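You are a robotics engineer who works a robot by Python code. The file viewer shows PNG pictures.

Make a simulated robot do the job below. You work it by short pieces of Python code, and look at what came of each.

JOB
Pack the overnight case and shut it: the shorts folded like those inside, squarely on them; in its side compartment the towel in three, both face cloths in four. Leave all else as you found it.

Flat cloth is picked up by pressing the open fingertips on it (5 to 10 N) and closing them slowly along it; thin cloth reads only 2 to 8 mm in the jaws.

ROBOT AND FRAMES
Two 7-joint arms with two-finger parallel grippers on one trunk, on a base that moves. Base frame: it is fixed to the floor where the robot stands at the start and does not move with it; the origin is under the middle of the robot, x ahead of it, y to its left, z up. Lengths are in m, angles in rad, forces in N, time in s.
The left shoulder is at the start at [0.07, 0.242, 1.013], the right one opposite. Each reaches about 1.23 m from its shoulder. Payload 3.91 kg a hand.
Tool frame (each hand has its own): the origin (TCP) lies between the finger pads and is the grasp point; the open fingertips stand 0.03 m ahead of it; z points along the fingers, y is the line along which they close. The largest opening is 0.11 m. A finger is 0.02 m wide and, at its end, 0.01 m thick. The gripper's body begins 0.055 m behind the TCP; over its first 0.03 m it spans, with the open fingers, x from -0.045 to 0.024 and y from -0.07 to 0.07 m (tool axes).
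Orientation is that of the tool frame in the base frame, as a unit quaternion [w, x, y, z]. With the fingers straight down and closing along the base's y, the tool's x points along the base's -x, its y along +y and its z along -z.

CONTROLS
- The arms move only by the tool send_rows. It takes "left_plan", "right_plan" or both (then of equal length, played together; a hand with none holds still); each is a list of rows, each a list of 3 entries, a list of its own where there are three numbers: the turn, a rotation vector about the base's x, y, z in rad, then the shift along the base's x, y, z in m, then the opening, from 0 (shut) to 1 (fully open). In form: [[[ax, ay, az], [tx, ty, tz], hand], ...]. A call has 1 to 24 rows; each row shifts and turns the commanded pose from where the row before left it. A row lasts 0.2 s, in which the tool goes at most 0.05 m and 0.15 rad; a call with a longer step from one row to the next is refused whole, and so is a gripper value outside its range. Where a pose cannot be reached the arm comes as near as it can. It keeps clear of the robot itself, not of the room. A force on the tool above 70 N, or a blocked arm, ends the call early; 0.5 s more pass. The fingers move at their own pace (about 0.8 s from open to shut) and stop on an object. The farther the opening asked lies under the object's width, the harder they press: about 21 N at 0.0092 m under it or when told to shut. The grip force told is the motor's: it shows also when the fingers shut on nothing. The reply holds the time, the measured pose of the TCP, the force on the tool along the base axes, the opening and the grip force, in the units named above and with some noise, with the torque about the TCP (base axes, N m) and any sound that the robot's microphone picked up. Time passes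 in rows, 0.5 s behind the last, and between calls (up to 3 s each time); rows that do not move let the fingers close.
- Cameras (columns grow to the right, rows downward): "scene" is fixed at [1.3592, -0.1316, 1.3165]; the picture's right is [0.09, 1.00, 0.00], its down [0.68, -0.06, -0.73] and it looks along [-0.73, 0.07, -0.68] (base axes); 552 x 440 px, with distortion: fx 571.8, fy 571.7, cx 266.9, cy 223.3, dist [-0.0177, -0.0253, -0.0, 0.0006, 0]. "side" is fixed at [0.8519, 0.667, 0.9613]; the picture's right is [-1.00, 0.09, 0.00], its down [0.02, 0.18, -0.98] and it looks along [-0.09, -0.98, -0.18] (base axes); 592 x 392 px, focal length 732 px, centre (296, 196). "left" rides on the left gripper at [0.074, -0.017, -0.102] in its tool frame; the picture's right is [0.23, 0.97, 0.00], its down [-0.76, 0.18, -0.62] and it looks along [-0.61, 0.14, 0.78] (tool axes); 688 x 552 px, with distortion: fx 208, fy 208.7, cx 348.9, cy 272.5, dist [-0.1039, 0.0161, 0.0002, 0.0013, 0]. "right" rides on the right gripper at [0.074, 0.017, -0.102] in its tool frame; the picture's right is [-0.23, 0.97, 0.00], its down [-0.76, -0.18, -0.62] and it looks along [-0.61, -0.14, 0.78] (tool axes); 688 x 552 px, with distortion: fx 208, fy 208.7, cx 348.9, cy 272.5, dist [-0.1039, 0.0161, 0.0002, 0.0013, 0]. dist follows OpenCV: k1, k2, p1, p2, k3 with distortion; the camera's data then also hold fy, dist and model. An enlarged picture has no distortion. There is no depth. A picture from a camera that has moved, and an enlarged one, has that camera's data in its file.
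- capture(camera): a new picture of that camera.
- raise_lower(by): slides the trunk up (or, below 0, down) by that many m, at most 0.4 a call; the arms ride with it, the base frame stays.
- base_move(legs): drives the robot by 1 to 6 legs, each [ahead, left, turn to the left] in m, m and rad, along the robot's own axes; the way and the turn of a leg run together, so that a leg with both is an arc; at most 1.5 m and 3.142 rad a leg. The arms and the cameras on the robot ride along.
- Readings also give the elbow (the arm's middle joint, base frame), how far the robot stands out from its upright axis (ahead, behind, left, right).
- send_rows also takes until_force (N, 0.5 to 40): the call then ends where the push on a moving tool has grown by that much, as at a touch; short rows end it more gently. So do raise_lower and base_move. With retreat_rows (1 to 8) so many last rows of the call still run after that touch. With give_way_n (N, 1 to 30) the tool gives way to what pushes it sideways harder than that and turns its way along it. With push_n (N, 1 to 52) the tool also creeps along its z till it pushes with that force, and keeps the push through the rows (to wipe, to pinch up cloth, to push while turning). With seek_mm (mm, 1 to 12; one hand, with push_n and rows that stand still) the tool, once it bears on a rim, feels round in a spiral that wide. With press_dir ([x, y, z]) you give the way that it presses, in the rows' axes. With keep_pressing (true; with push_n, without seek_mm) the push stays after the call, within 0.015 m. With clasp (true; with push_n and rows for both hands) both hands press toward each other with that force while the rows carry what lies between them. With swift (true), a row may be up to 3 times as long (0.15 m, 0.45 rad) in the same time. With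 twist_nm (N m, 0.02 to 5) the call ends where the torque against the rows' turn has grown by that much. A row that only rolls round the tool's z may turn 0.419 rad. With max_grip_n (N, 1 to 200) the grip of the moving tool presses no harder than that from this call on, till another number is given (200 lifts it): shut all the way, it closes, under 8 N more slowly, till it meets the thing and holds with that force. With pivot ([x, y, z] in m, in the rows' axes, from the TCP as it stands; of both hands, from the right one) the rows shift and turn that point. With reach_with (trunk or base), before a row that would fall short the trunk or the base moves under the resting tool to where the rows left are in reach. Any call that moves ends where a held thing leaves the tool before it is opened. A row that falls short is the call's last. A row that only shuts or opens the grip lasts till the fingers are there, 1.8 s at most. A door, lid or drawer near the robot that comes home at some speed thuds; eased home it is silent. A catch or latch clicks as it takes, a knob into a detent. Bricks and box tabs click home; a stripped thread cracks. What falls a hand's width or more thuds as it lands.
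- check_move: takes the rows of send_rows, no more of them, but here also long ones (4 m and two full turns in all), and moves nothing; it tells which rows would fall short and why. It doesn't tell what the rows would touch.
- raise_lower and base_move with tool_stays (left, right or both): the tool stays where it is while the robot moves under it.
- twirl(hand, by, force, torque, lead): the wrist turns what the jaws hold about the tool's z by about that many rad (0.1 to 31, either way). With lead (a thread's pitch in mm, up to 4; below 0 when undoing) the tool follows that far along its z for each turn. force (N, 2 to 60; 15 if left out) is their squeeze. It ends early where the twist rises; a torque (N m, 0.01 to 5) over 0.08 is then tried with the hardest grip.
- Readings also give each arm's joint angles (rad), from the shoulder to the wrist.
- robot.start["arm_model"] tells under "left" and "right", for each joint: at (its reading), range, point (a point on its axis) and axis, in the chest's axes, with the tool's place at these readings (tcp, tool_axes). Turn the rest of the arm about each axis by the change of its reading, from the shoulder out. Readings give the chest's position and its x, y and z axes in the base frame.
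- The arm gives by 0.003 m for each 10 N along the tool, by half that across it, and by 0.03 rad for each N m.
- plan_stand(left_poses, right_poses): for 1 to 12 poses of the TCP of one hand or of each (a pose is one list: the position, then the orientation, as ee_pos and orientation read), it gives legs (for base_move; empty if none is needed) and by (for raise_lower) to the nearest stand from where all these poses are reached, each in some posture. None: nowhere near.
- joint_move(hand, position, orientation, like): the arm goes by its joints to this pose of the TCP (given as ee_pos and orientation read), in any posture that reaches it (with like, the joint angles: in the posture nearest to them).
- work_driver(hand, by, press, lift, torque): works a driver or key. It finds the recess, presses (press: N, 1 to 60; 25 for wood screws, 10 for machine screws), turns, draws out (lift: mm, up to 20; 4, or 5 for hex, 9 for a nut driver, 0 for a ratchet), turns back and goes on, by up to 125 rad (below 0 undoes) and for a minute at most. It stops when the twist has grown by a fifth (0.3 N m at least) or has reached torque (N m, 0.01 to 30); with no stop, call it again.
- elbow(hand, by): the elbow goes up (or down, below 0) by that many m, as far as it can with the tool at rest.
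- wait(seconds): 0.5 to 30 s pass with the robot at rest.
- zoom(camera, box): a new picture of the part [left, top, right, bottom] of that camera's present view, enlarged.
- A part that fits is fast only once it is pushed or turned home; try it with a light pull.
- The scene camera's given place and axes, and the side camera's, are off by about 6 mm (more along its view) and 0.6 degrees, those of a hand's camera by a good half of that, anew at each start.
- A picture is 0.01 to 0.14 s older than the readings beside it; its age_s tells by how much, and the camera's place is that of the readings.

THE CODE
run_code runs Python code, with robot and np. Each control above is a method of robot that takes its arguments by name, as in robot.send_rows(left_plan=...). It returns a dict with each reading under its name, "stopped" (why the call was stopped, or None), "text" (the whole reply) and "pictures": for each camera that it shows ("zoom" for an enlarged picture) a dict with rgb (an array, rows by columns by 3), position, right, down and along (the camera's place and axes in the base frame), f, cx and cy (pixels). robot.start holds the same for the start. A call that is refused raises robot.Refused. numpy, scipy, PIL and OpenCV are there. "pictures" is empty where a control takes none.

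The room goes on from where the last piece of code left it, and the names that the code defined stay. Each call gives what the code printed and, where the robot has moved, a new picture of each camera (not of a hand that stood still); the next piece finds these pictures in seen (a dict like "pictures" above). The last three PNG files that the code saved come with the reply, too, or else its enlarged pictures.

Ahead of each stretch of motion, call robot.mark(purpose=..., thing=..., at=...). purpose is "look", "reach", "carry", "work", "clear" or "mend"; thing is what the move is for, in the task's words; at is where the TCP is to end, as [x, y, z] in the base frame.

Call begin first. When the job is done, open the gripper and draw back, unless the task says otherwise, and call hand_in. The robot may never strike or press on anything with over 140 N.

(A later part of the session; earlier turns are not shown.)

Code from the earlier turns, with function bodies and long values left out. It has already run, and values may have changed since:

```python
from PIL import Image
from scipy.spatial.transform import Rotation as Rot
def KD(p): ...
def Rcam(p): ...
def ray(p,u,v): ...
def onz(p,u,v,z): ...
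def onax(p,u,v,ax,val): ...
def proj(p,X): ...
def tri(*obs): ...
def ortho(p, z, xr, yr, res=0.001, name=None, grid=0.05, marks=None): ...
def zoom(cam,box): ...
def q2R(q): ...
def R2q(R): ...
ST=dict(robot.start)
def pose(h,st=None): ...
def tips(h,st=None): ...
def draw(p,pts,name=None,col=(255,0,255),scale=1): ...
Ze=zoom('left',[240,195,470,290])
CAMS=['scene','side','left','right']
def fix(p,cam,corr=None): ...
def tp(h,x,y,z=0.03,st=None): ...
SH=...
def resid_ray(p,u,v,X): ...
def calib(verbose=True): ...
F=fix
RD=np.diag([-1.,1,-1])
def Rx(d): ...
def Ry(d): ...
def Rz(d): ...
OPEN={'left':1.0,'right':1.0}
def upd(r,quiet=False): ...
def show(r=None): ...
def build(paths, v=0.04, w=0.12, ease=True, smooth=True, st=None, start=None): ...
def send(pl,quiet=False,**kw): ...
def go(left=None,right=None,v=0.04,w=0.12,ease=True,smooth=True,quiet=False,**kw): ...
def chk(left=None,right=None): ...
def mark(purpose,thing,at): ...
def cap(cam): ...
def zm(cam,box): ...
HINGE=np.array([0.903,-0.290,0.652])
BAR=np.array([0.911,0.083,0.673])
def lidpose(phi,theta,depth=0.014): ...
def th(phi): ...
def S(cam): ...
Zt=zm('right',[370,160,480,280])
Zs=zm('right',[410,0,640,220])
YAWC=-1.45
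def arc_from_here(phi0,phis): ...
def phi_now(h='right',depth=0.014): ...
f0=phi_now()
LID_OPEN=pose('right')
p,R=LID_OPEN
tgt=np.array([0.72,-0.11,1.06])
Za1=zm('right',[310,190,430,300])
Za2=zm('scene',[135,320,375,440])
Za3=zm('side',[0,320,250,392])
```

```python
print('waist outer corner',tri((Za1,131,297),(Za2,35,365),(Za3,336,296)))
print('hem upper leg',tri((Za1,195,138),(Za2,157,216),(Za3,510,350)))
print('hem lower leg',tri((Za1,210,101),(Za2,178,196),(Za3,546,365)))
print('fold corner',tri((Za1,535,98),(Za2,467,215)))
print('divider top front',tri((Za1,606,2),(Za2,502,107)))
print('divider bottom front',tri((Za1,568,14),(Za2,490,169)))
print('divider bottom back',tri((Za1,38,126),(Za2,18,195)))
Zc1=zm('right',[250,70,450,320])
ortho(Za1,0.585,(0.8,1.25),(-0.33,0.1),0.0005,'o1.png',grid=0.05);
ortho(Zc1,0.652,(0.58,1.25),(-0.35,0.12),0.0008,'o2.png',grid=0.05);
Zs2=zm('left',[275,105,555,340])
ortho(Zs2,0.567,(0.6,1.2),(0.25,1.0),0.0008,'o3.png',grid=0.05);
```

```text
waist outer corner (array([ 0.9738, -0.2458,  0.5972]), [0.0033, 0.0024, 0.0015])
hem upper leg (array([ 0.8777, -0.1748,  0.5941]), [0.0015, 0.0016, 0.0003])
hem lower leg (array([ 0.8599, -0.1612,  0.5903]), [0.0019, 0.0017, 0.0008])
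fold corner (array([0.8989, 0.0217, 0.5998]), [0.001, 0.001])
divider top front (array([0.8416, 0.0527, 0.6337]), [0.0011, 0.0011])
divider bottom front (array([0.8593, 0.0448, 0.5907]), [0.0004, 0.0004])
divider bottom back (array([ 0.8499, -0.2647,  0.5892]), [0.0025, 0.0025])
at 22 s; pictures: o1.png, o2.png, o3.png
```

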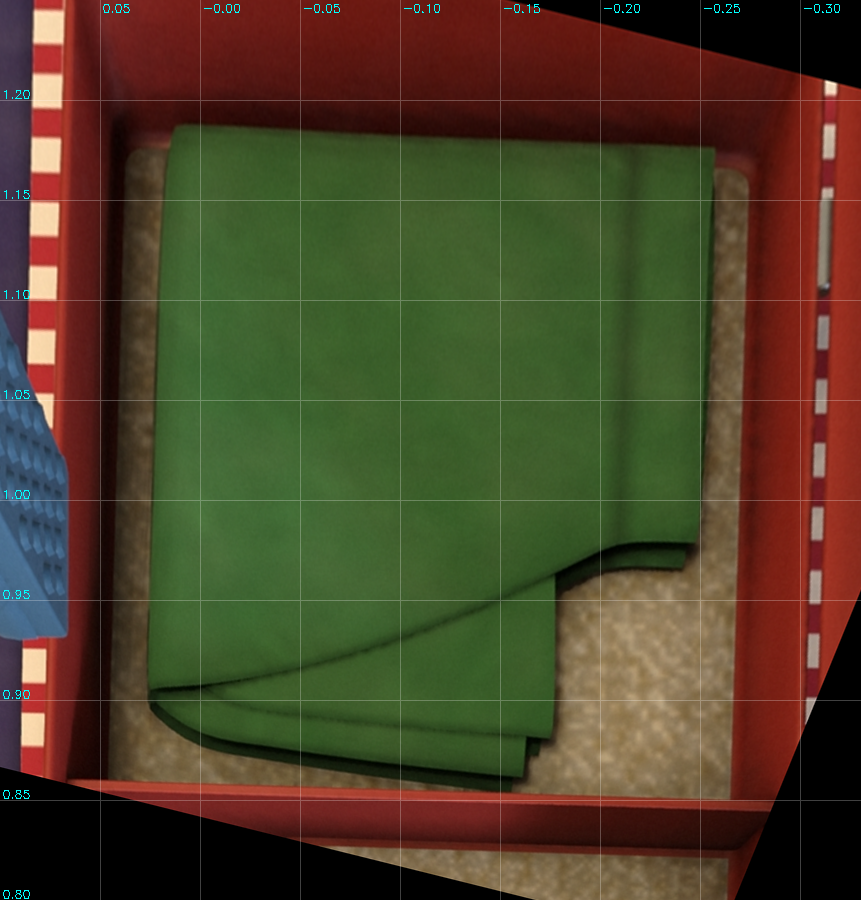

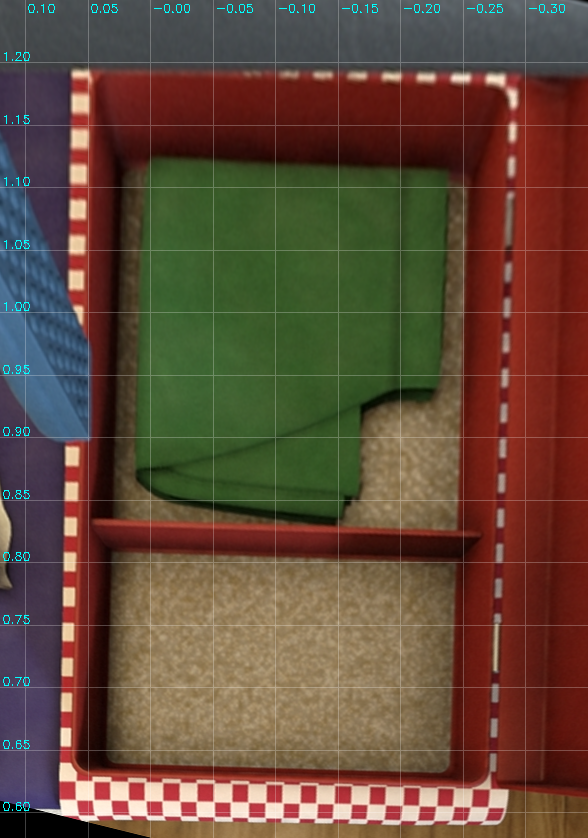

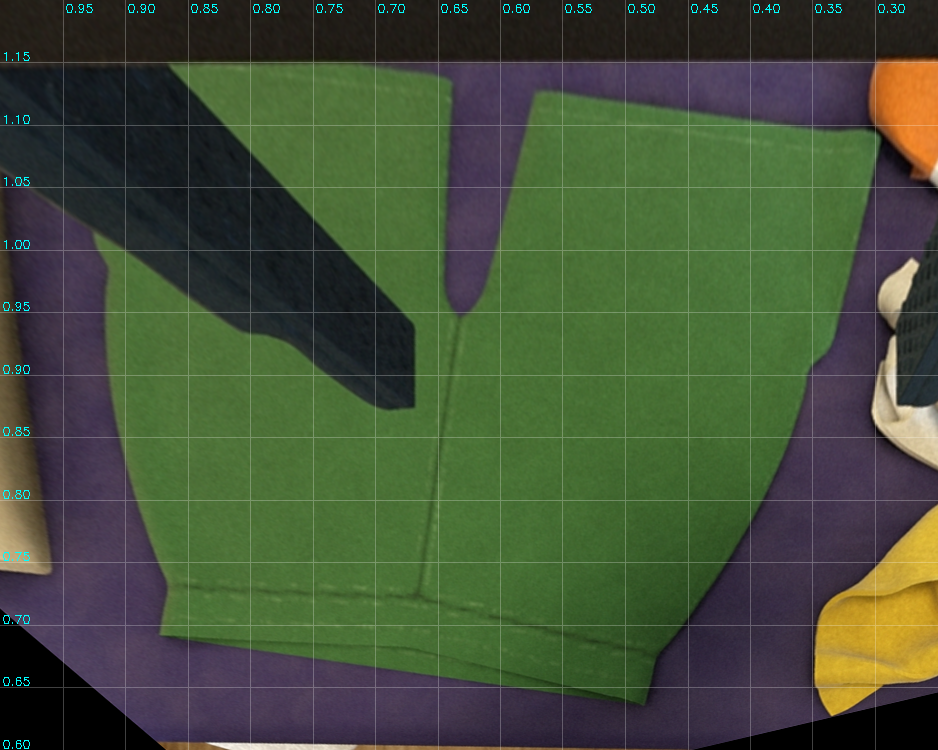

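```python
L3=cap('left'); print(ST['left_elbow'],ST['stands out'])
Zn=zm('left',[530,0,688,190])
Zw=zm('left',[375,110,555,250])
print('cabinet floor corner',onz(L3,563,122,0),onz(L3,610,147,0),onz(L3,688,150,0))
R93=None
Zn2=zm('right',[480,0,688,300])
```

```text
[0.34, 0.711, 0.975] [0.79, 0.27, 0.81, 0.63]
cabinet floor corner [0.4019 1.3004 0.    ] [0.4134 1.6098 0.    ] [0.3462 1.9729 0.    ]
at 22 s; pictures: 042_zoom.png, 043_zoom.png, 044_zoom.png
```

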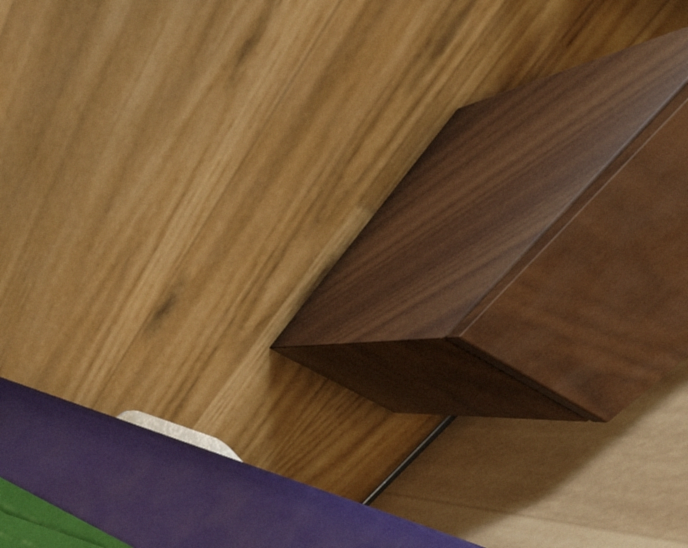

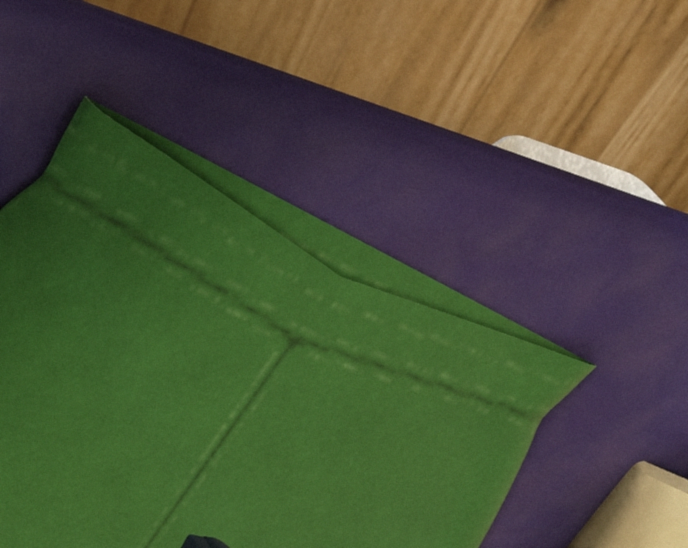

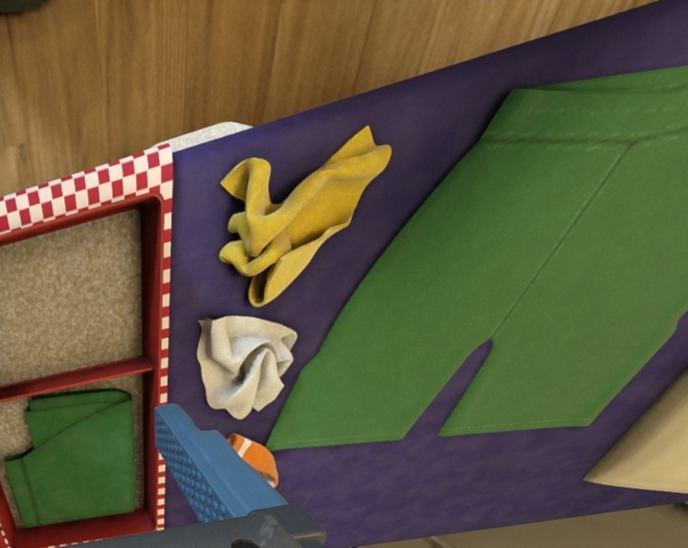

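```python
Zs3=zm('left',[275,220,425,340])
SH.update({'wR':[('left',Zw,86,96),('right',Zn2,513,89)],
 'seamtop':[('left',Zw,295,343),('right',Zn2,630,143),('right',Zs,392,24)],
 'crotch':[('right',Zn2,490,340),('right',Zs,307,310),('left',L3,408.5,266.5)],
 'hRo':[('right',Zn2,266,448),('right',Zs,103,500),('left',Ze,352,443)],
 'hRi':[('right',Zn2,401,439),('right',Zs,245,463),('left',L3,369,308.5)],
 'hLi':[('right',Zn2,438,436),('right',Zs,277,455),('left',L3,387.5,314)],
 'hLo':[('right',Zn2,586,426),('right',Zs,398,424)],
 'pil':[('right',Zn2,584,483),('right',Zs,401,496)],
 'swo':[('right',Za1,131,297),('scene',Za2,35,365),('side',Za3,336,296)],
 'shu':[('right',Za1,195,138),('scene',Za2,157,216),('side',Za3,510,350)],
 'shl':[('right',Za1,210,101),('scene',Za2,178,196),('side',Za3,546,365)],
 'sfc':[('right',Za1,535,98),('scene',Za2,467,215)],
})
SH.pop('sh'); SH['yc'].append(('right',Zn2,220,182)); SH['wc'].append(('right',Zn2,198,320))
calib()
print('waist left',onz(F(Zw,'left'),596,366,0.566),onz(F(Zw,'left'),540,418,0.566))
```

```text
scene [ 0.0068  0.0006 -0.0039  0.0081  0.0029  0.001 ]
side [-0.0056  0.0003 -0.001  -0.0009 -0.0038 -0.0025]
left [-0.0069  0.0023  0.0001 -0.0061 -0.0019  0.0007]
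right [ 0.0014  0.0046 -0.007   0.0009 -0.001  -0.0032]
known [0.9, 0.4, 0.6, 0.3, 0.7, 1.2, 0.3, 0.5, 0.5, 0.1, 0.8, 0.3, 0.5, 0.5, 0.5, 0.3, 0.6]
lab1 (array([0.8354, 0.0198, 0.6957]), [0.0004, 0.0011, 0.0011, 0.0005])
lab2 (array([0.8357, 0.0459, 0.6958]), [0.0004, 0.0009, 0.0007, 0.0008])
lab3 (array([0.9855, 0.0168, 0.6962]), [0.0005, 0.0003, 0.0006])
lab4 (array([0.9853, 0.0432, 0.6958]), [0.0002, 0.0004, 0.0003])
wc (array([0.8019, 0.1446, 0.5641]), [0.0008, 0.0014, 0.0013])
wc2 (array([1.0054, 0.238 , 0.5664]), [0.0004, 0.0004])
wc3 (array([0.9955, 0.2697, 0.5653]), [0.0001, 0.0001])
yc (array([0.6385, 0.1626, 0.5632]), [0.0006, 0.0009, 0.0008])
wR (array([0.6376, 0.4858, 0.5702]), [0.0003, 0.0003])
seamtop (array([0.7264, 0.6748, 0.5559]), [0.0018, 0.0006, 0.002])
crotch (array([0.9542, 0.6369, 0.5605]), [0.0022, 0.0011, 0.0033])
hRo (array([1.0868, 0.296 , 0.5732]), [0.0023, 0.0033, 0.0014])
hRi (array([1.1366, 0.5753, 0.5619]), [0.0011, 0.0009, 0.0007])
hLi (array([1.146 , 0.6428, 0.5639]), [0.0008, 0.0013, 0.0011])
hLo (array([1.1819, 0.9076, 0.5738]), [0.0004, 0.0004])
pil (array([1.3498, 1.0114, 0.5744]), [0.0025, 0.0025])
swo (array([ 0.9733, -0.2467,  0.5952]), [0.0017, 0.0013, 0.0006])
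shu (array([ 0.8769, -0.1756,  0.5924]), [0.0005, 0.0007, 0.0005])
shl (array([ 0.8591, -0.162 ,  0.5886]), [0.0007, 0.0008, 0.0007])
sfc (array([0.8982, 0.0213, 0.5983]), [0.0, 0.0])
waist left [0.694  0.8753 0.566 ] [0.733  0.8671 0.566 ]
at 22 s; pictures: 045_zoom.png
```

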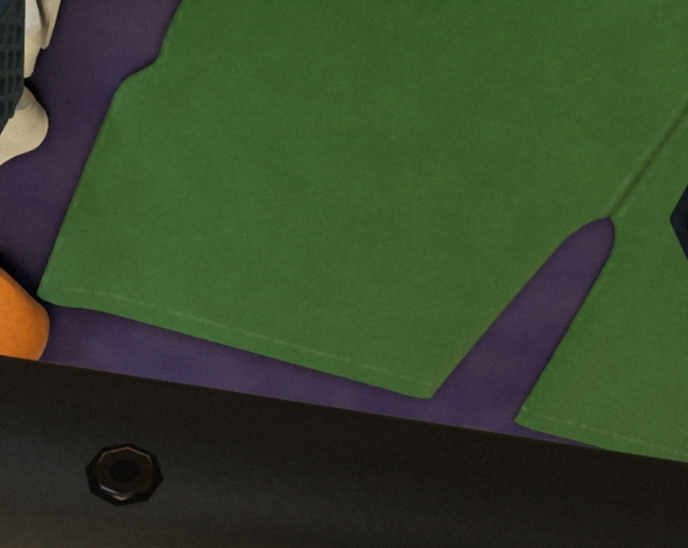

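```python
mark('reach','shorts',[0.95,0.92,0.92])
r=upd(robot.base_move(legs=[[0.222,0.50,0.0]]))
print(ST['robot x, y, heading'],ST['left_elbow'],ST['right_elbow'],ST['chest position'])
```

```text
t=25.3 stopped=None
 left: p=[0.95, 0.9174, 0.921] F=[0.1, -0.2, -0.3] w=0.1101 g=0.1
 right: p=[0.9406, 0.3872, 1.0602] F=[0.1, 0.1, 0.1] w=0.1086 g=0.1
[0.2205, 0.4954, 0.007] [0.56, 1.207, 0.975] [0.719, -0.054, 1.138] [0.2302, 0.4983, 1.0122]
at 25 s; pictures: scene, right, left, side
```

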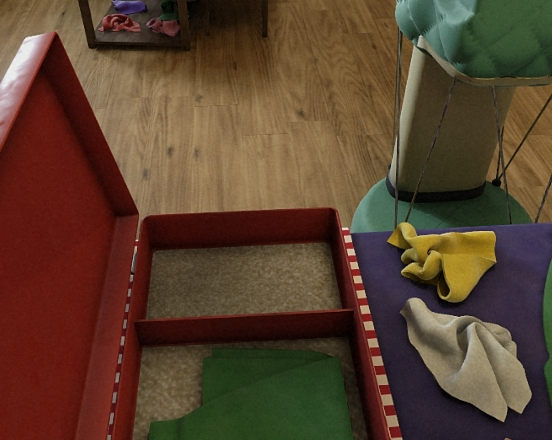

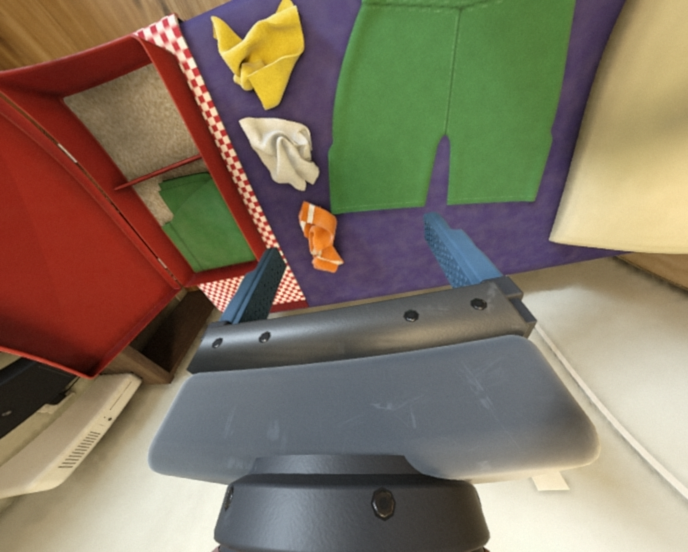

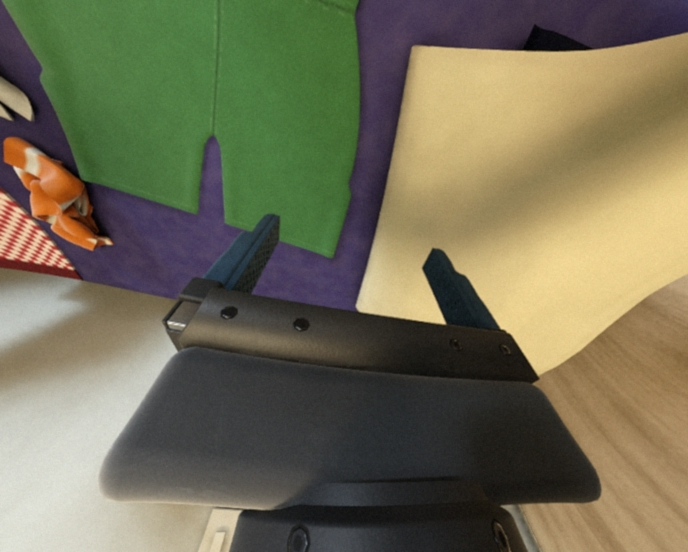

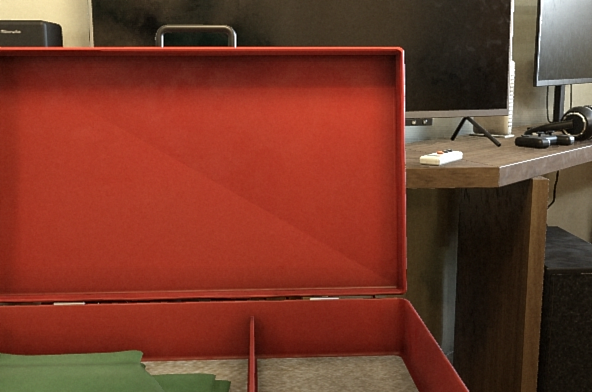

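```python
P4={c:S(c) for c in CAMS}
Zr4=zm('right',[315,0,590,225]); Zl4=zm('left',[170,100,380,275]); Ztw=zm('right',[270,190,375,280])
```

```text
at 25 s; pictures: 048_zoom.png, 049_zoom.png, 050_zoom.png
```

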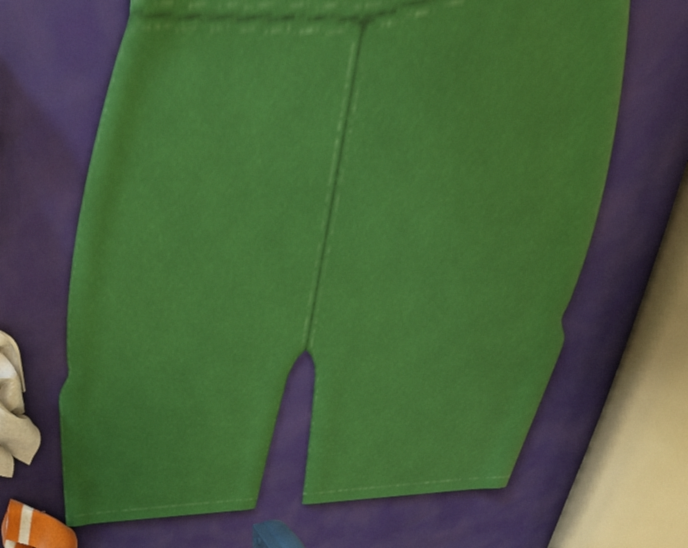

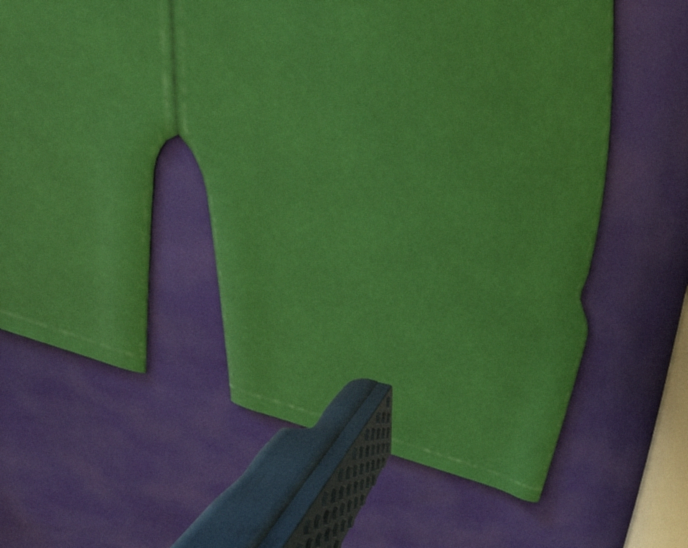

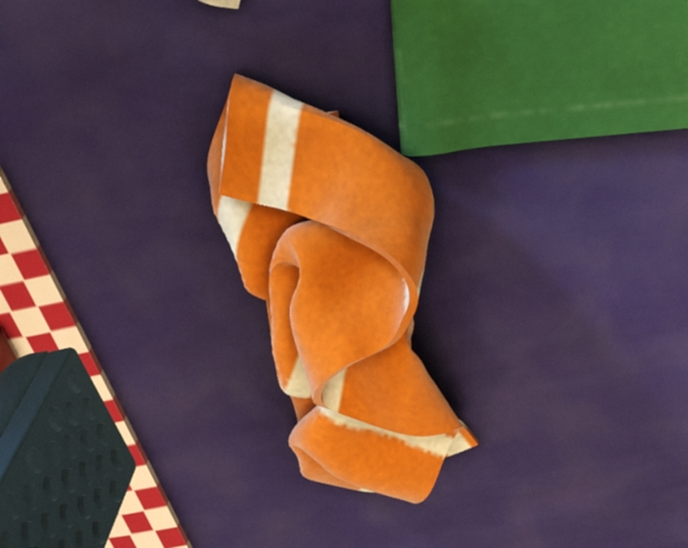

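```python
Ztl=zm('left',[0,125,135,260]); Zy4=zm('right',[195,0,325,115]); Zw4=zm('right',[225,105,335,200])
```

```text
at 25 s; pictures: 051_zoom.png, 052_zoom.png, 053_zoom.png
```

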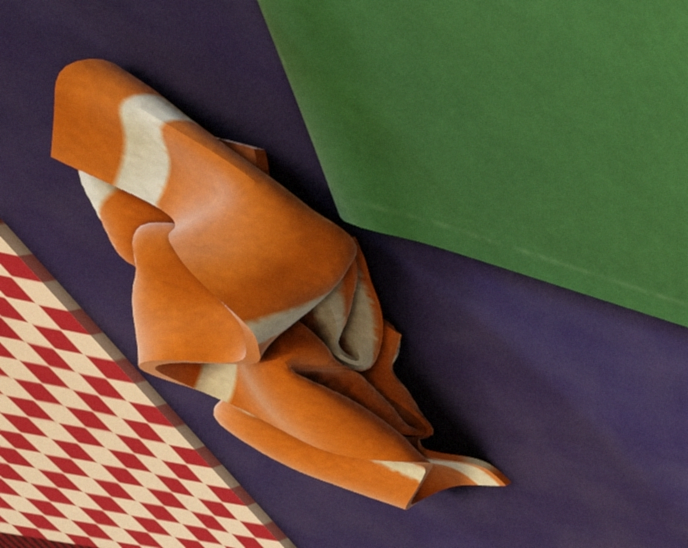

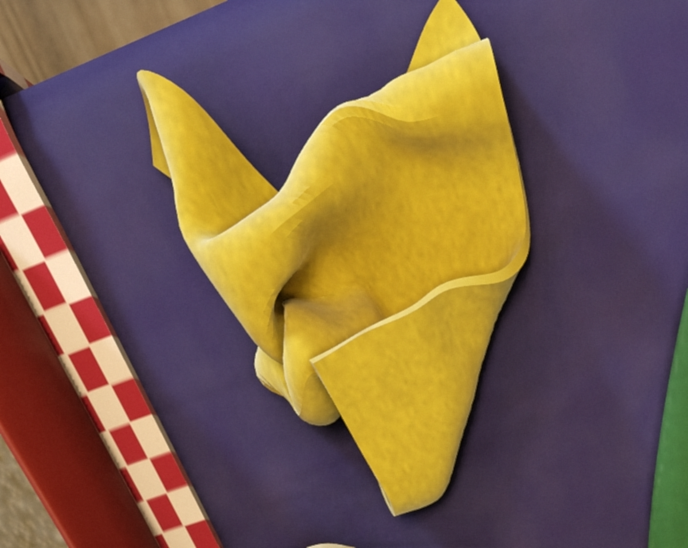

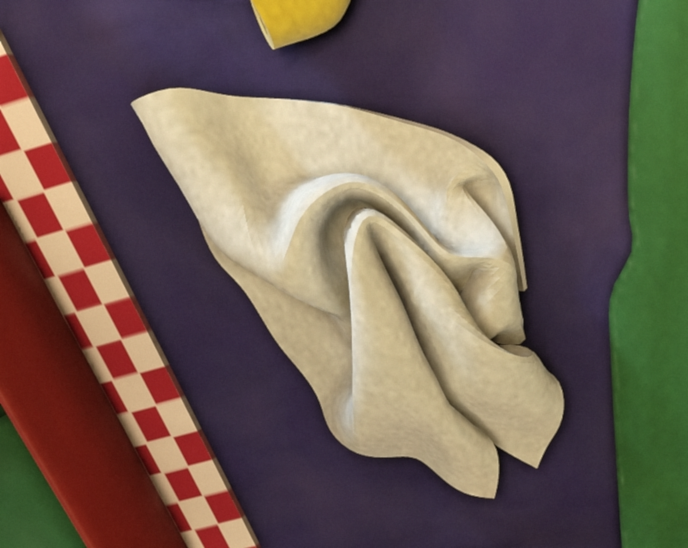

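```python
SH['crotch']=[('right',Zn2,490,340),('right',Zs,307,310),('right',Zr4,306,349),('left',Zl4,178,135),('left',Zs3,610,218)]
SH['hRi']=[('right',Zn2,401,439),('right',Zs,245,463),('left',Zs3,430,398),('right',Zr4,253,508),('left',Zl4,146,373)]
SH['hLi']=[('right',Zn2,438,436),('right',Zs,277,455),('left',Zs3,514,421),('right',Zr4,303,503),('left',Zl4,231,402)]
SH['hLo']+=[('right',Zr4,506,487),('left',Zl4,538,501)]
SH['seamtop']+=[('right',Zr4,360,22)]
SH.pop('hRo')
SH['wc']+=[('right',Zw4,131,104)]; SH['wc2']+=[('right',Zw4,494,498)]; SH['wc3']+=[('right',Zw4,538,468)]
SH['tw1']=[('right',Ztw,478,445),('left',Ztl,510,485)]
SH['tw2']=[('right',Ztw,220,195),('left',Ztl,51,155),('right',Zt,256,234)]
calib()
ortho(F(Zr4,'right'),0.565,(0.65,1.25),(0.25,1.0),0.0008,'o3.png',grid=0.05);
```

```text
scene [ 0.0058 -0.001  -0.0039  0.0066  0.0037  0.0007]
side [-0.0054  0.0002 -0.0001 -0.0011 -0.0039 -0.0024]
left [-0.006   0.0051 -0.0008 -0.0058 -0.0022  0.0006]
right [ 0.0004  0.0049 -0.0075  0.0011 -0.0008 -0.003 ]
known [0.9, 0.5, 0.7, 0.2, 0.7, 1.1, 0.2, 0.5, 0.5, 0.1, 1.0, 0.2, 0.5, 0.5, 0.3, 0.3, 0.7]
lab1 (array([0.8352, 0.0195, 0.6957]), [0.0005, 0.0009, 0.0009, 0.0004])
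lab2 (array([0.8356, 0.0455, 0.6957]), [0.0005, 0.0007, 0.0007, 0.0008])
lab3 (array([0.9855, 0.0165, 0.6959]), [0.0005, 0.0003, 0.0006])
lab4 (array([0.9853, 0.0429, 0.6956]), [0.0002, 0.0004, 0.0004])
wc (array([0.8012, 0.1436, 0.5663]), [0.0012, 0.0021, 0.001, 0.0026])
wc2 (array([1.0064, 0.2385, 0.5655]), [0.0011, 0.0017, 0.0019])
wc3 (array([0.9966, 0.2697, 0.5651]), [0.0009, 0.001, 0.0015])
yc (array([0.6385, 0.1627, 0.5636]), [0.0007, 0.001, 0.0008])
wR (array([0.6378, 0.4852, 0.5713]), [0.0, 0.0])
seamtop (array([0.7264, 0.6683, 0.5613]), [0.0032, 0.001, 0.0018, 0.0019])
crotch (array([0.954 , 0.6354, 0.5629]), [0.0012, 0.0008, 0.0014, 0.0002, 0.0005])
hRi (array([1.1356, 0.5734, 0.5623]), [0.0007, 0.0014, 0.0006, 0.0024, 0.0012])
hLi (array([1.1451, 0.642 , 0.5637]), [0.0011, 0.0005, 0.0011, 0.0008, 0.0012])
hLo (array([1.1875, 0.9211, 0.5664]), [0.0018, 0.0011, 0.0004, 0.0011])
pil (array([1.348 , 1.008 , 0.5758]), [0.0024, 0.0024])
swo (array([ 0.9731, -0.2468,  0.5948]), [0.0019, 0.0015, 0.0007])
shu (array([ 0.8767, -0.1756,  0.5921]), [0.0006, 0.0008, 0.0004])
shl (array([ 0.8588, -0.162 ,  0.5884]), [0.0009, 0.0009, 0.0007])
sfc (array([0.898 , 0.0214, 0.598 ]), [0.0001, 0.0001])
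tw1 (array([1.2804, 0.286 , 0.5633]), [0.0, 0.0])
tw2 (array([1.0806, 0.2062, 0.5958]), [0.0013, 0.0009, 0.001])
at 25 s; pictures: o3.png
```

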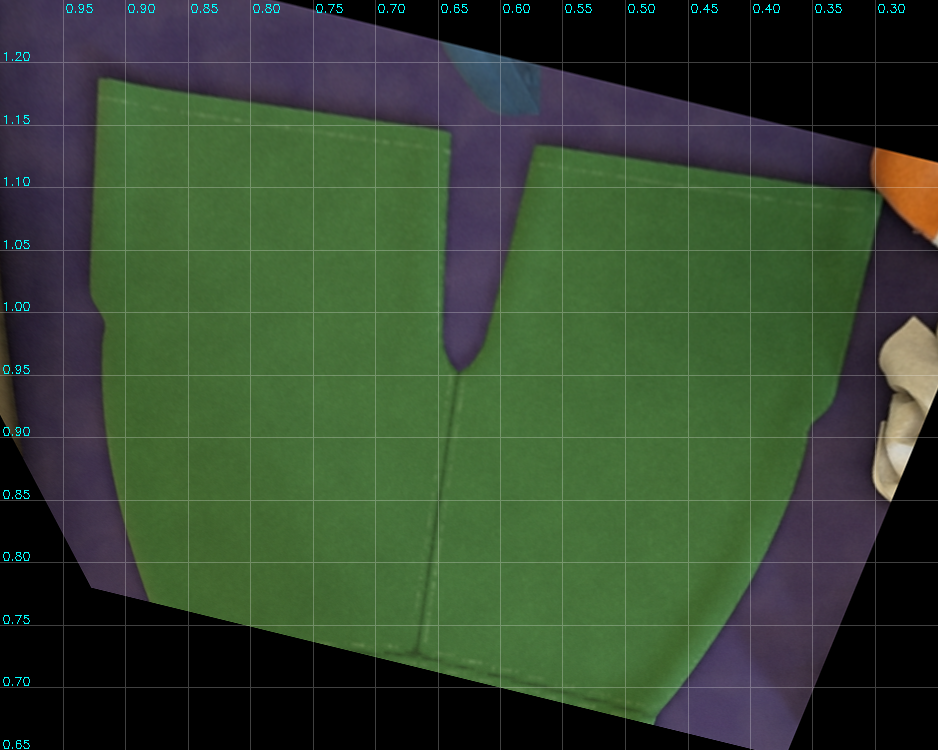

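```python
ZB=0.561
def u2(d): return np.array([np.cos(np.radians(d)),np.sin(np.radians(d)),0.])
def tool(tip,yaw,lean=0,leandir=None):
    # pose with the fingertips' middle at tip; lean (deg): the hand leans toward heading leandir
    R=Rz(yaw)@RD
    if lean: R=Rot.from_rotvec(np.cross([0,0,1.],u2(leandir))*np.radians(lean)).as_matrix()@R
    return np.array(tip,float)-R[:,2]*0.03,R
def tipof(h):
    p,R=pose(h); return p+R[:,2]*0.03
AX0=np.array([0.726,0.667,0]); AXD=u2(-8.1); AXN=u2(81.9)
def mirror(p,a=AX0,n=AXN): return p-2*np.dot(p-a,n)*n
W0=0.044
edgeL=np.array([1.160,0.9225,0.565]); yawL=1.; edgeR=np.array([0.718,0.870,0.565]); yawR=-6.
nL,nR=u2(yawL+90),u2(yawR+90)
cL=edgeL-nL*(0.007+W0/2); cR=edgeR-nR*(0.007+W0/2)
gL=cL-nL*(W0/2-0.003); gR=cR-nR*(W0/2-0.003)
def foldpath(g,a,n,zend,n_pts=8,hk=0.88,short=0.0):
    r=np.dot(g-a,n); foot=g-r*n; out=[]
    for t in np.linspace(0,1,n_pts+1)[1:]:
        c=np.cos(np.pi*t); s=np.sin(np.pi*t)
        k=1-(1-hk)*s**0.7 if s>0 else 1
        q=foot+n*(r*c*k+short*t); q[2]=g[2]+r*s*k+(zend-g[2])*t
        out.append((t,q))
    return out
up=np.array([0,0,1.])
wl=[(*tool(cL+up*0.06,yawL),W0/.11),(*tool(cL,yawL),W0/.11)]+[(*tool(q,yawL-18*t,20*t,-98),0) for t,q in foldpath(gL,AX0,AXN,0.578)]
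wr=[(*tool(cR+up*0.06,yawR),W0/.11),(*tool(cR,yawR),W0/.11)]+[(*tool(q,yawR-4*t,30*t,-98),0) for t,q in foldpath(gR,AX0,AXN,0.578)]
for a,b in zip(wl,wr): print(a[0],b[0],np.linalg.norm(a[0]-b[0]))
chk(left=wl,right=wr);
```

```text
[1.1605 0.8935 0.655 ] [0.715  0.8412 0.655 ] 0.44860190803020455
[1.1605 0.8935 0.595 ] [0.715  0.8412 0.595 ] 0.44860190803020455
[1.1557 0.8382 0.6924] [0.7099 0.8004 0.6511] 0.4492997386184438
[1.147 0.777 0.769] [0.7047 0.7643 0.6953] 0.4484973249414981
[1.1355 0.6962 0.818 ] [0.698  0.7171 0.7237] 0.4479862960685887
[1.1225 0.6053 0.8357] [0.6905 0.6642 0.7341] 0.44771254472275274
[1.1096 0.5145 0.8208] [0.683  0.6113 0.7259] 0.4476672481782076
[1.0981 0.4336 0.7746] [0.6763 0.5642 0.6998] 0.44786877914778744
[1.0894 0.3725 0.7008] [0.6712 0.5284 0.6578] 0.44838253929744826
[1.0843 0.3363 0.6062] [0.6681 0.5067 0.604 ] 0.4497058655549862
every row is in reach
at 25 s; pictures: scene, side
```

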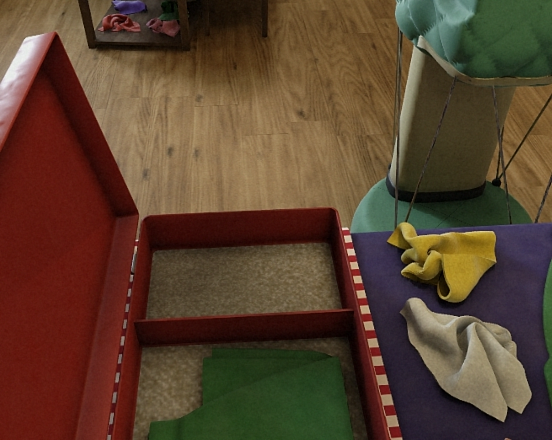

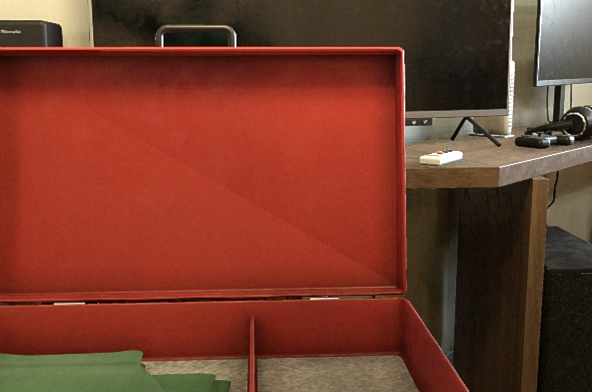

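```python
mark('reach','shorts',tool(cL+up*0.012,yawL)[0])
r=go(left=[(*tool([1.09,0.90,0.76],yawL),.7),(*tool(cL+up*0.06,yawL),W0/.11),(*tool(cL+up*0.012,yawL),W0/.11)],
     right=[(*tool([0.77,0.70,0.78],yawR),.7),(*tool(cR+up*0.06,yawR),W0/.11),(*tool(cR+up*0.012,yawR),W0/.11)],v=[.046,.04,.025])
print(ST['left_elbow'],ST['right_elbow'])
```

```text
t=30.1 stopped=None
 left: p=[1.16, 0.8927, 0.607] F=[0.2, 0.2, 0.0] w=0.0438 g=0.0
 right: p=[0.7153, 0.8389, 0.606] F=[0.2, -0.3, 0.1] w=0.0438 g=0.1
  > left joints allow a turn about the tool's z of: [0.175, -5.76]
  > right joints allow a turn about the tool's z of: [4.538, -1.745]
[0.688, 1.072, 0.858] [0.814, 0.36, 0.922]
at 30 s; pictures: scene, right, left, side
```

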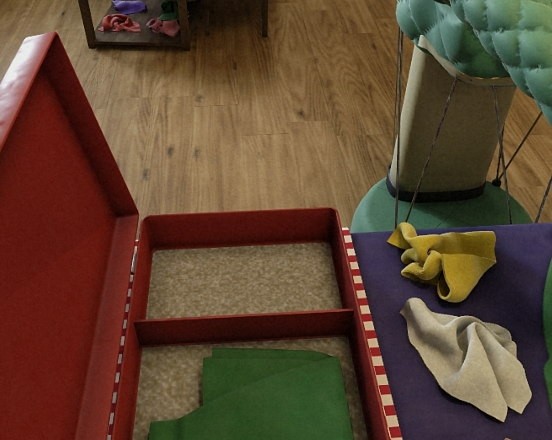

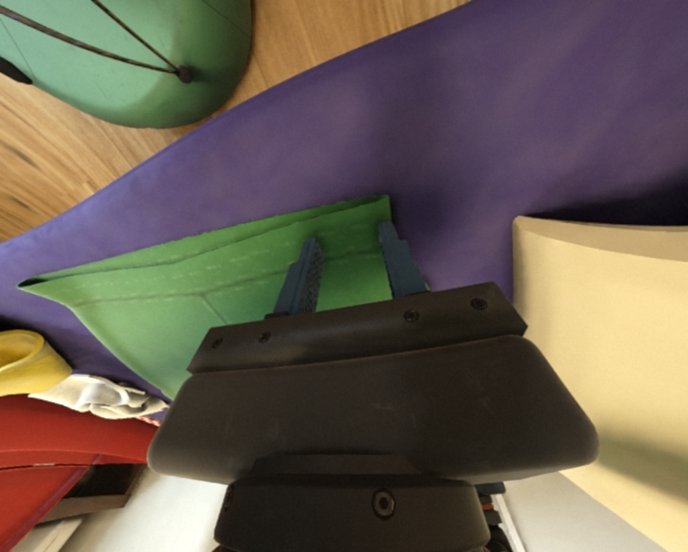

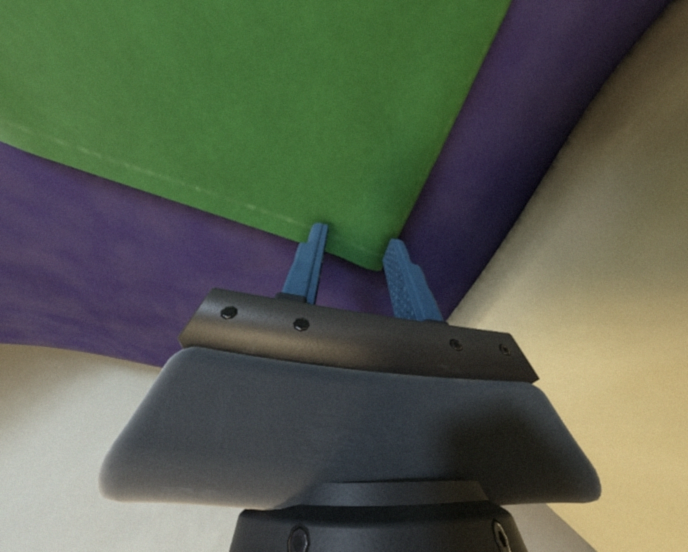

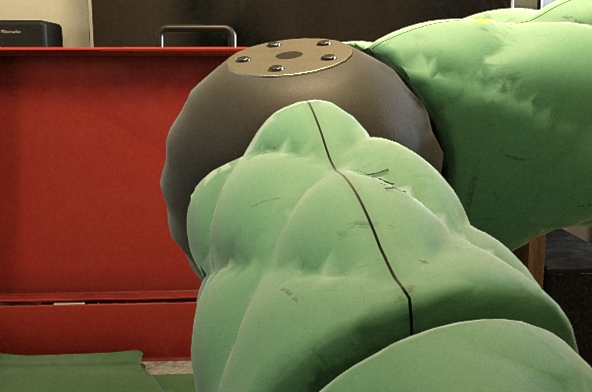

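```python
def foot(h,z):
    T=tips(h); p,R=pose(h); return T+np.outer((z-T[:,2])/R[2,2],R[:,2])
def handzoom(h,box=(260,170,440,310),z=0.565):
    Z=zm(h,box); im=draw(Z,foot(h,z)); return Z,im
Zl,a=handzoom('left'); Zr,b=handzoom('right')
Image.fromarray(np.hstack([a,b])).save('h.png')
```

```text
at 30 s; pictures: h.png
```

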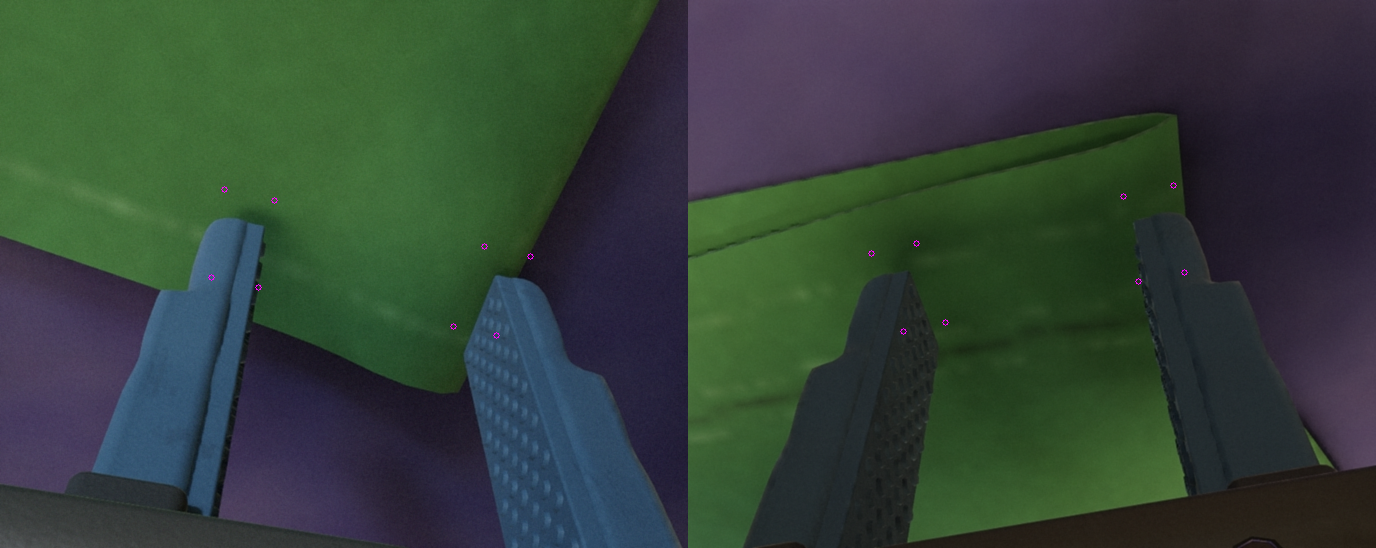

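```python
def still(h,n,o=None): return [[[0,0,0],[0,0,0],OPEN[h] if o is None else o] for _ in range(n)]
def press(hs,N=7,n=7,**kw):
    return send({h+'_plan':still(h,n) for h in hs},push_n=N,**kw)
def closerows(h,shift,n=7,wend=0.004):
    o=OPEN[h]; rows=[]
    for i in range(n): rows.append([[0,0,0],[float(x)/n for x in shift],float(o+(wend/.11-o)*(i+1)/n)])
    rows+= [[[0,0,0],[0,0,0],0.0]]*2
    return rows
mark('reach','shorts',tool(gL,yawL)[0])
r=press(['left','right'],7,8)
print(tipof('left'),tipof('right'),ST['left_torque'],ST['right_torque'])
```

```text
t=31.9 stopped=None
 left: p=[1.1601, 0.8931, 0.5929] F=[0.3, 1.2, 7.1] w=0.0438 g=0.0
 right: p=[0.7149, 0.8393, 0.5935] F=[-1.1, -2.5, 8.0] w=0.0438 g=0.6
  > left joints allow a turn about the tool's z of: [0.175, -5.76]
  > right joints allow a turn about the tool's z of: [4.538, -1.745]
[1.1602 0.893  0.5629] [0.7148 0.8394 0.5635] [-0.06, 0.02, 0.0] [-0.14, 0.08, -0.01]
at 32 s; pictures: scene, right, left, side
```

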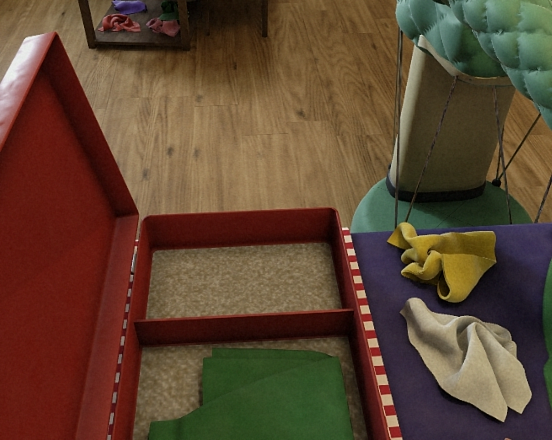

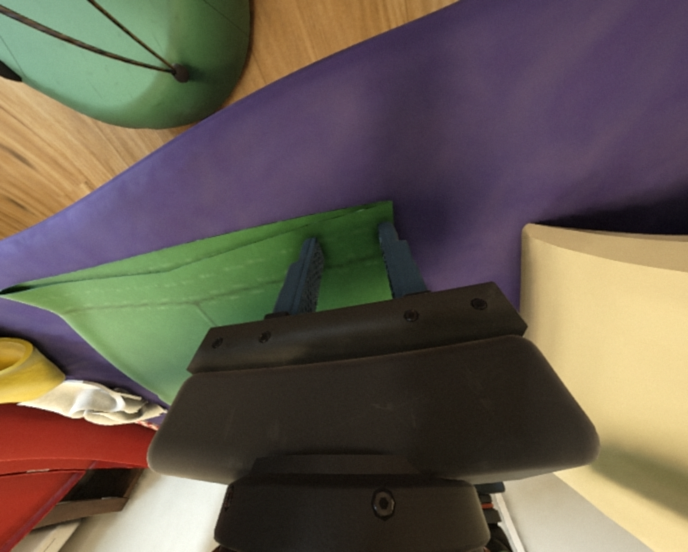

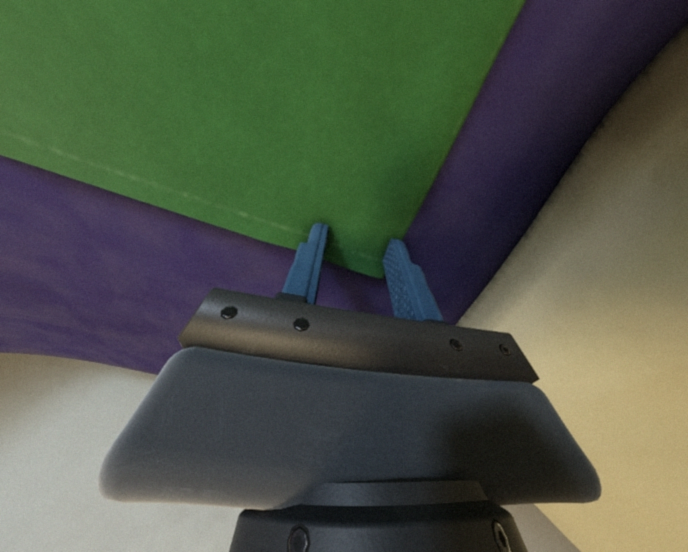

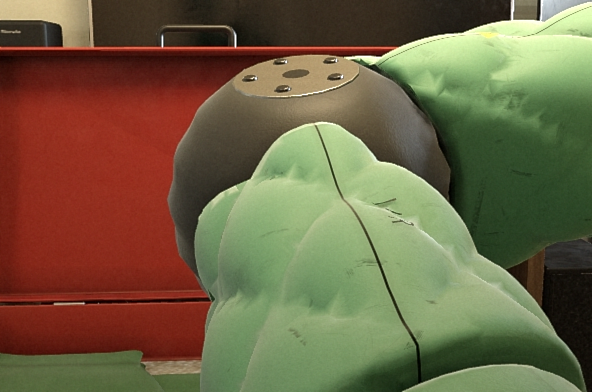

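```python
r=send({'left_plan':closerows('left',-nL*0.017),'right_plan':closerows('right',-nR*0.017)},push_n=7)
print(tipof('left'),tipof('right'))
Zl=zm('left',(260,150,440,300)); Zr=zm('right',(260,150,440,300))
Image.fromarray(np.hstack([Zl['rgb'],Zr['rgb']])).save('h.png')
```

```text
t=38.7 stopped=None
 left: p=[1.1602, 0.877, 0.5932] F=[-0.7, 3.6, 6.7] w=0.0054 g=3.9
 right: p=[0.7137, 0.824, 0.5949] F=[1.7, 3.8, 7.1] w=0.0077 g=19.2
  > left joints allow a turn about the tool's z of: [0.349, -5.76]
  > right joints allow a turn about the tool's z of: [4.538, -1.745]
[1.1603 0.8771 0.5632] [0.7138 0.8242 0.5649]
at 39 s; pictures: scene, right, left, side, h.png
```

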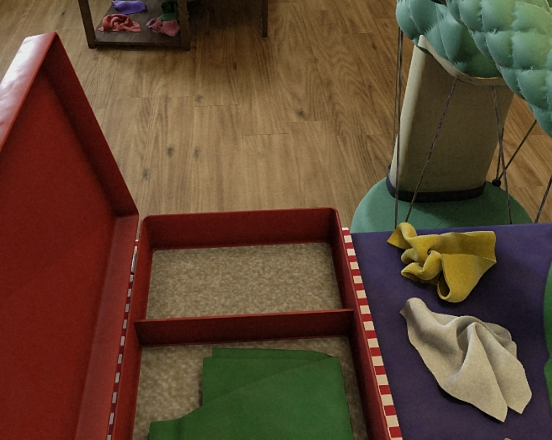

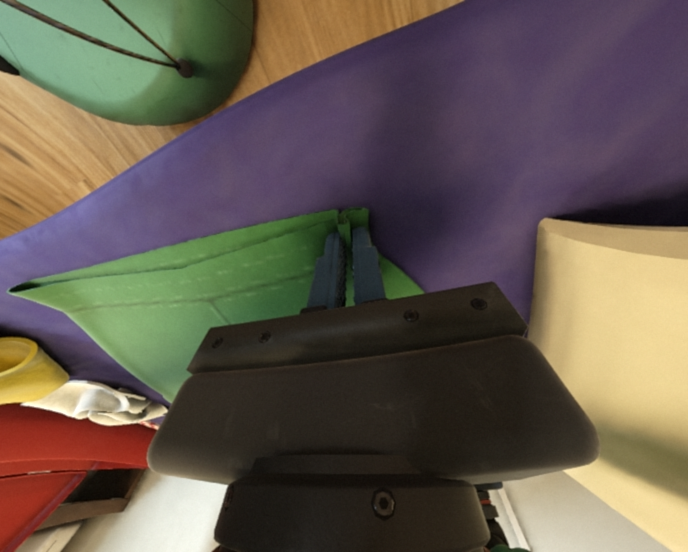

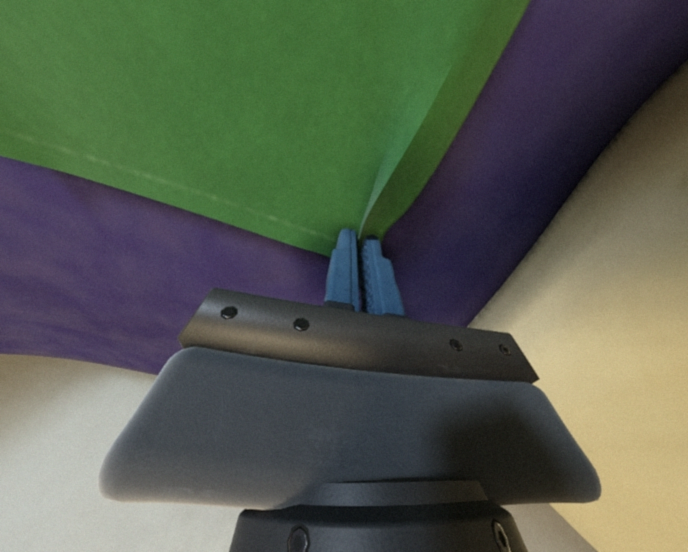

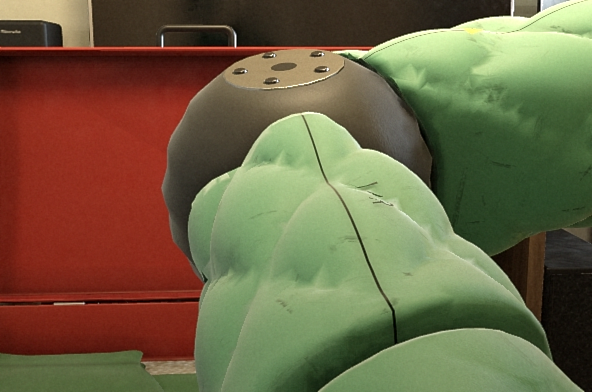

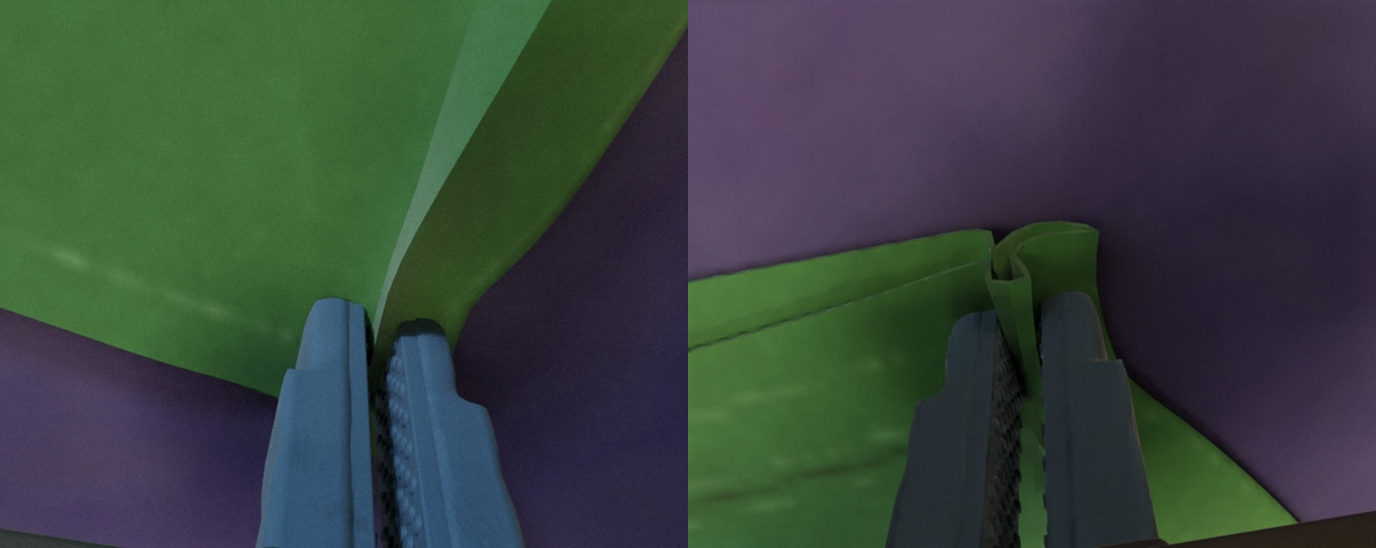

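```python
gL=tipof('left'); gR=tipof('right')
fl=foldpath(gL,AX0,AXN,0.576); fr=foldpath(gR,AX0,AXN,0.576)
wl=[(*tool(q,yawL-18*t,20*t,-98),0) for t,q in fl]; wr=[(*tool(q,yawR-4*t,30*t,-98),0) for t,q in fr]
mark('work','shorts',wl[-1][0])
r=go(left=[(pose('left')[0]+up*0.008,None,0)]+wl[:5],right=[(pose('right')[0]+up*0.008,None,0)]+wr[:5],v=[0.006]+[0.028]*5)
```

```text
t=43.3 stopped=None
 left: p=[1.1091, 0.5127, 0.8179] F=[-0.4, 0.4, -0.7] w=0.0024 g=20.8
 right: p=[0.6829, 0.608, 0.724] F=[1.1, 0.5, -0.4] w=0.0054 g=14.8
  > left joints allow a turn about the tool's z of: [0.698, -5.411]
  > right joints allow a turn about the tool's z of: [4.538, -2.094]
at 43 s; pictures: scene, right, left, side
```

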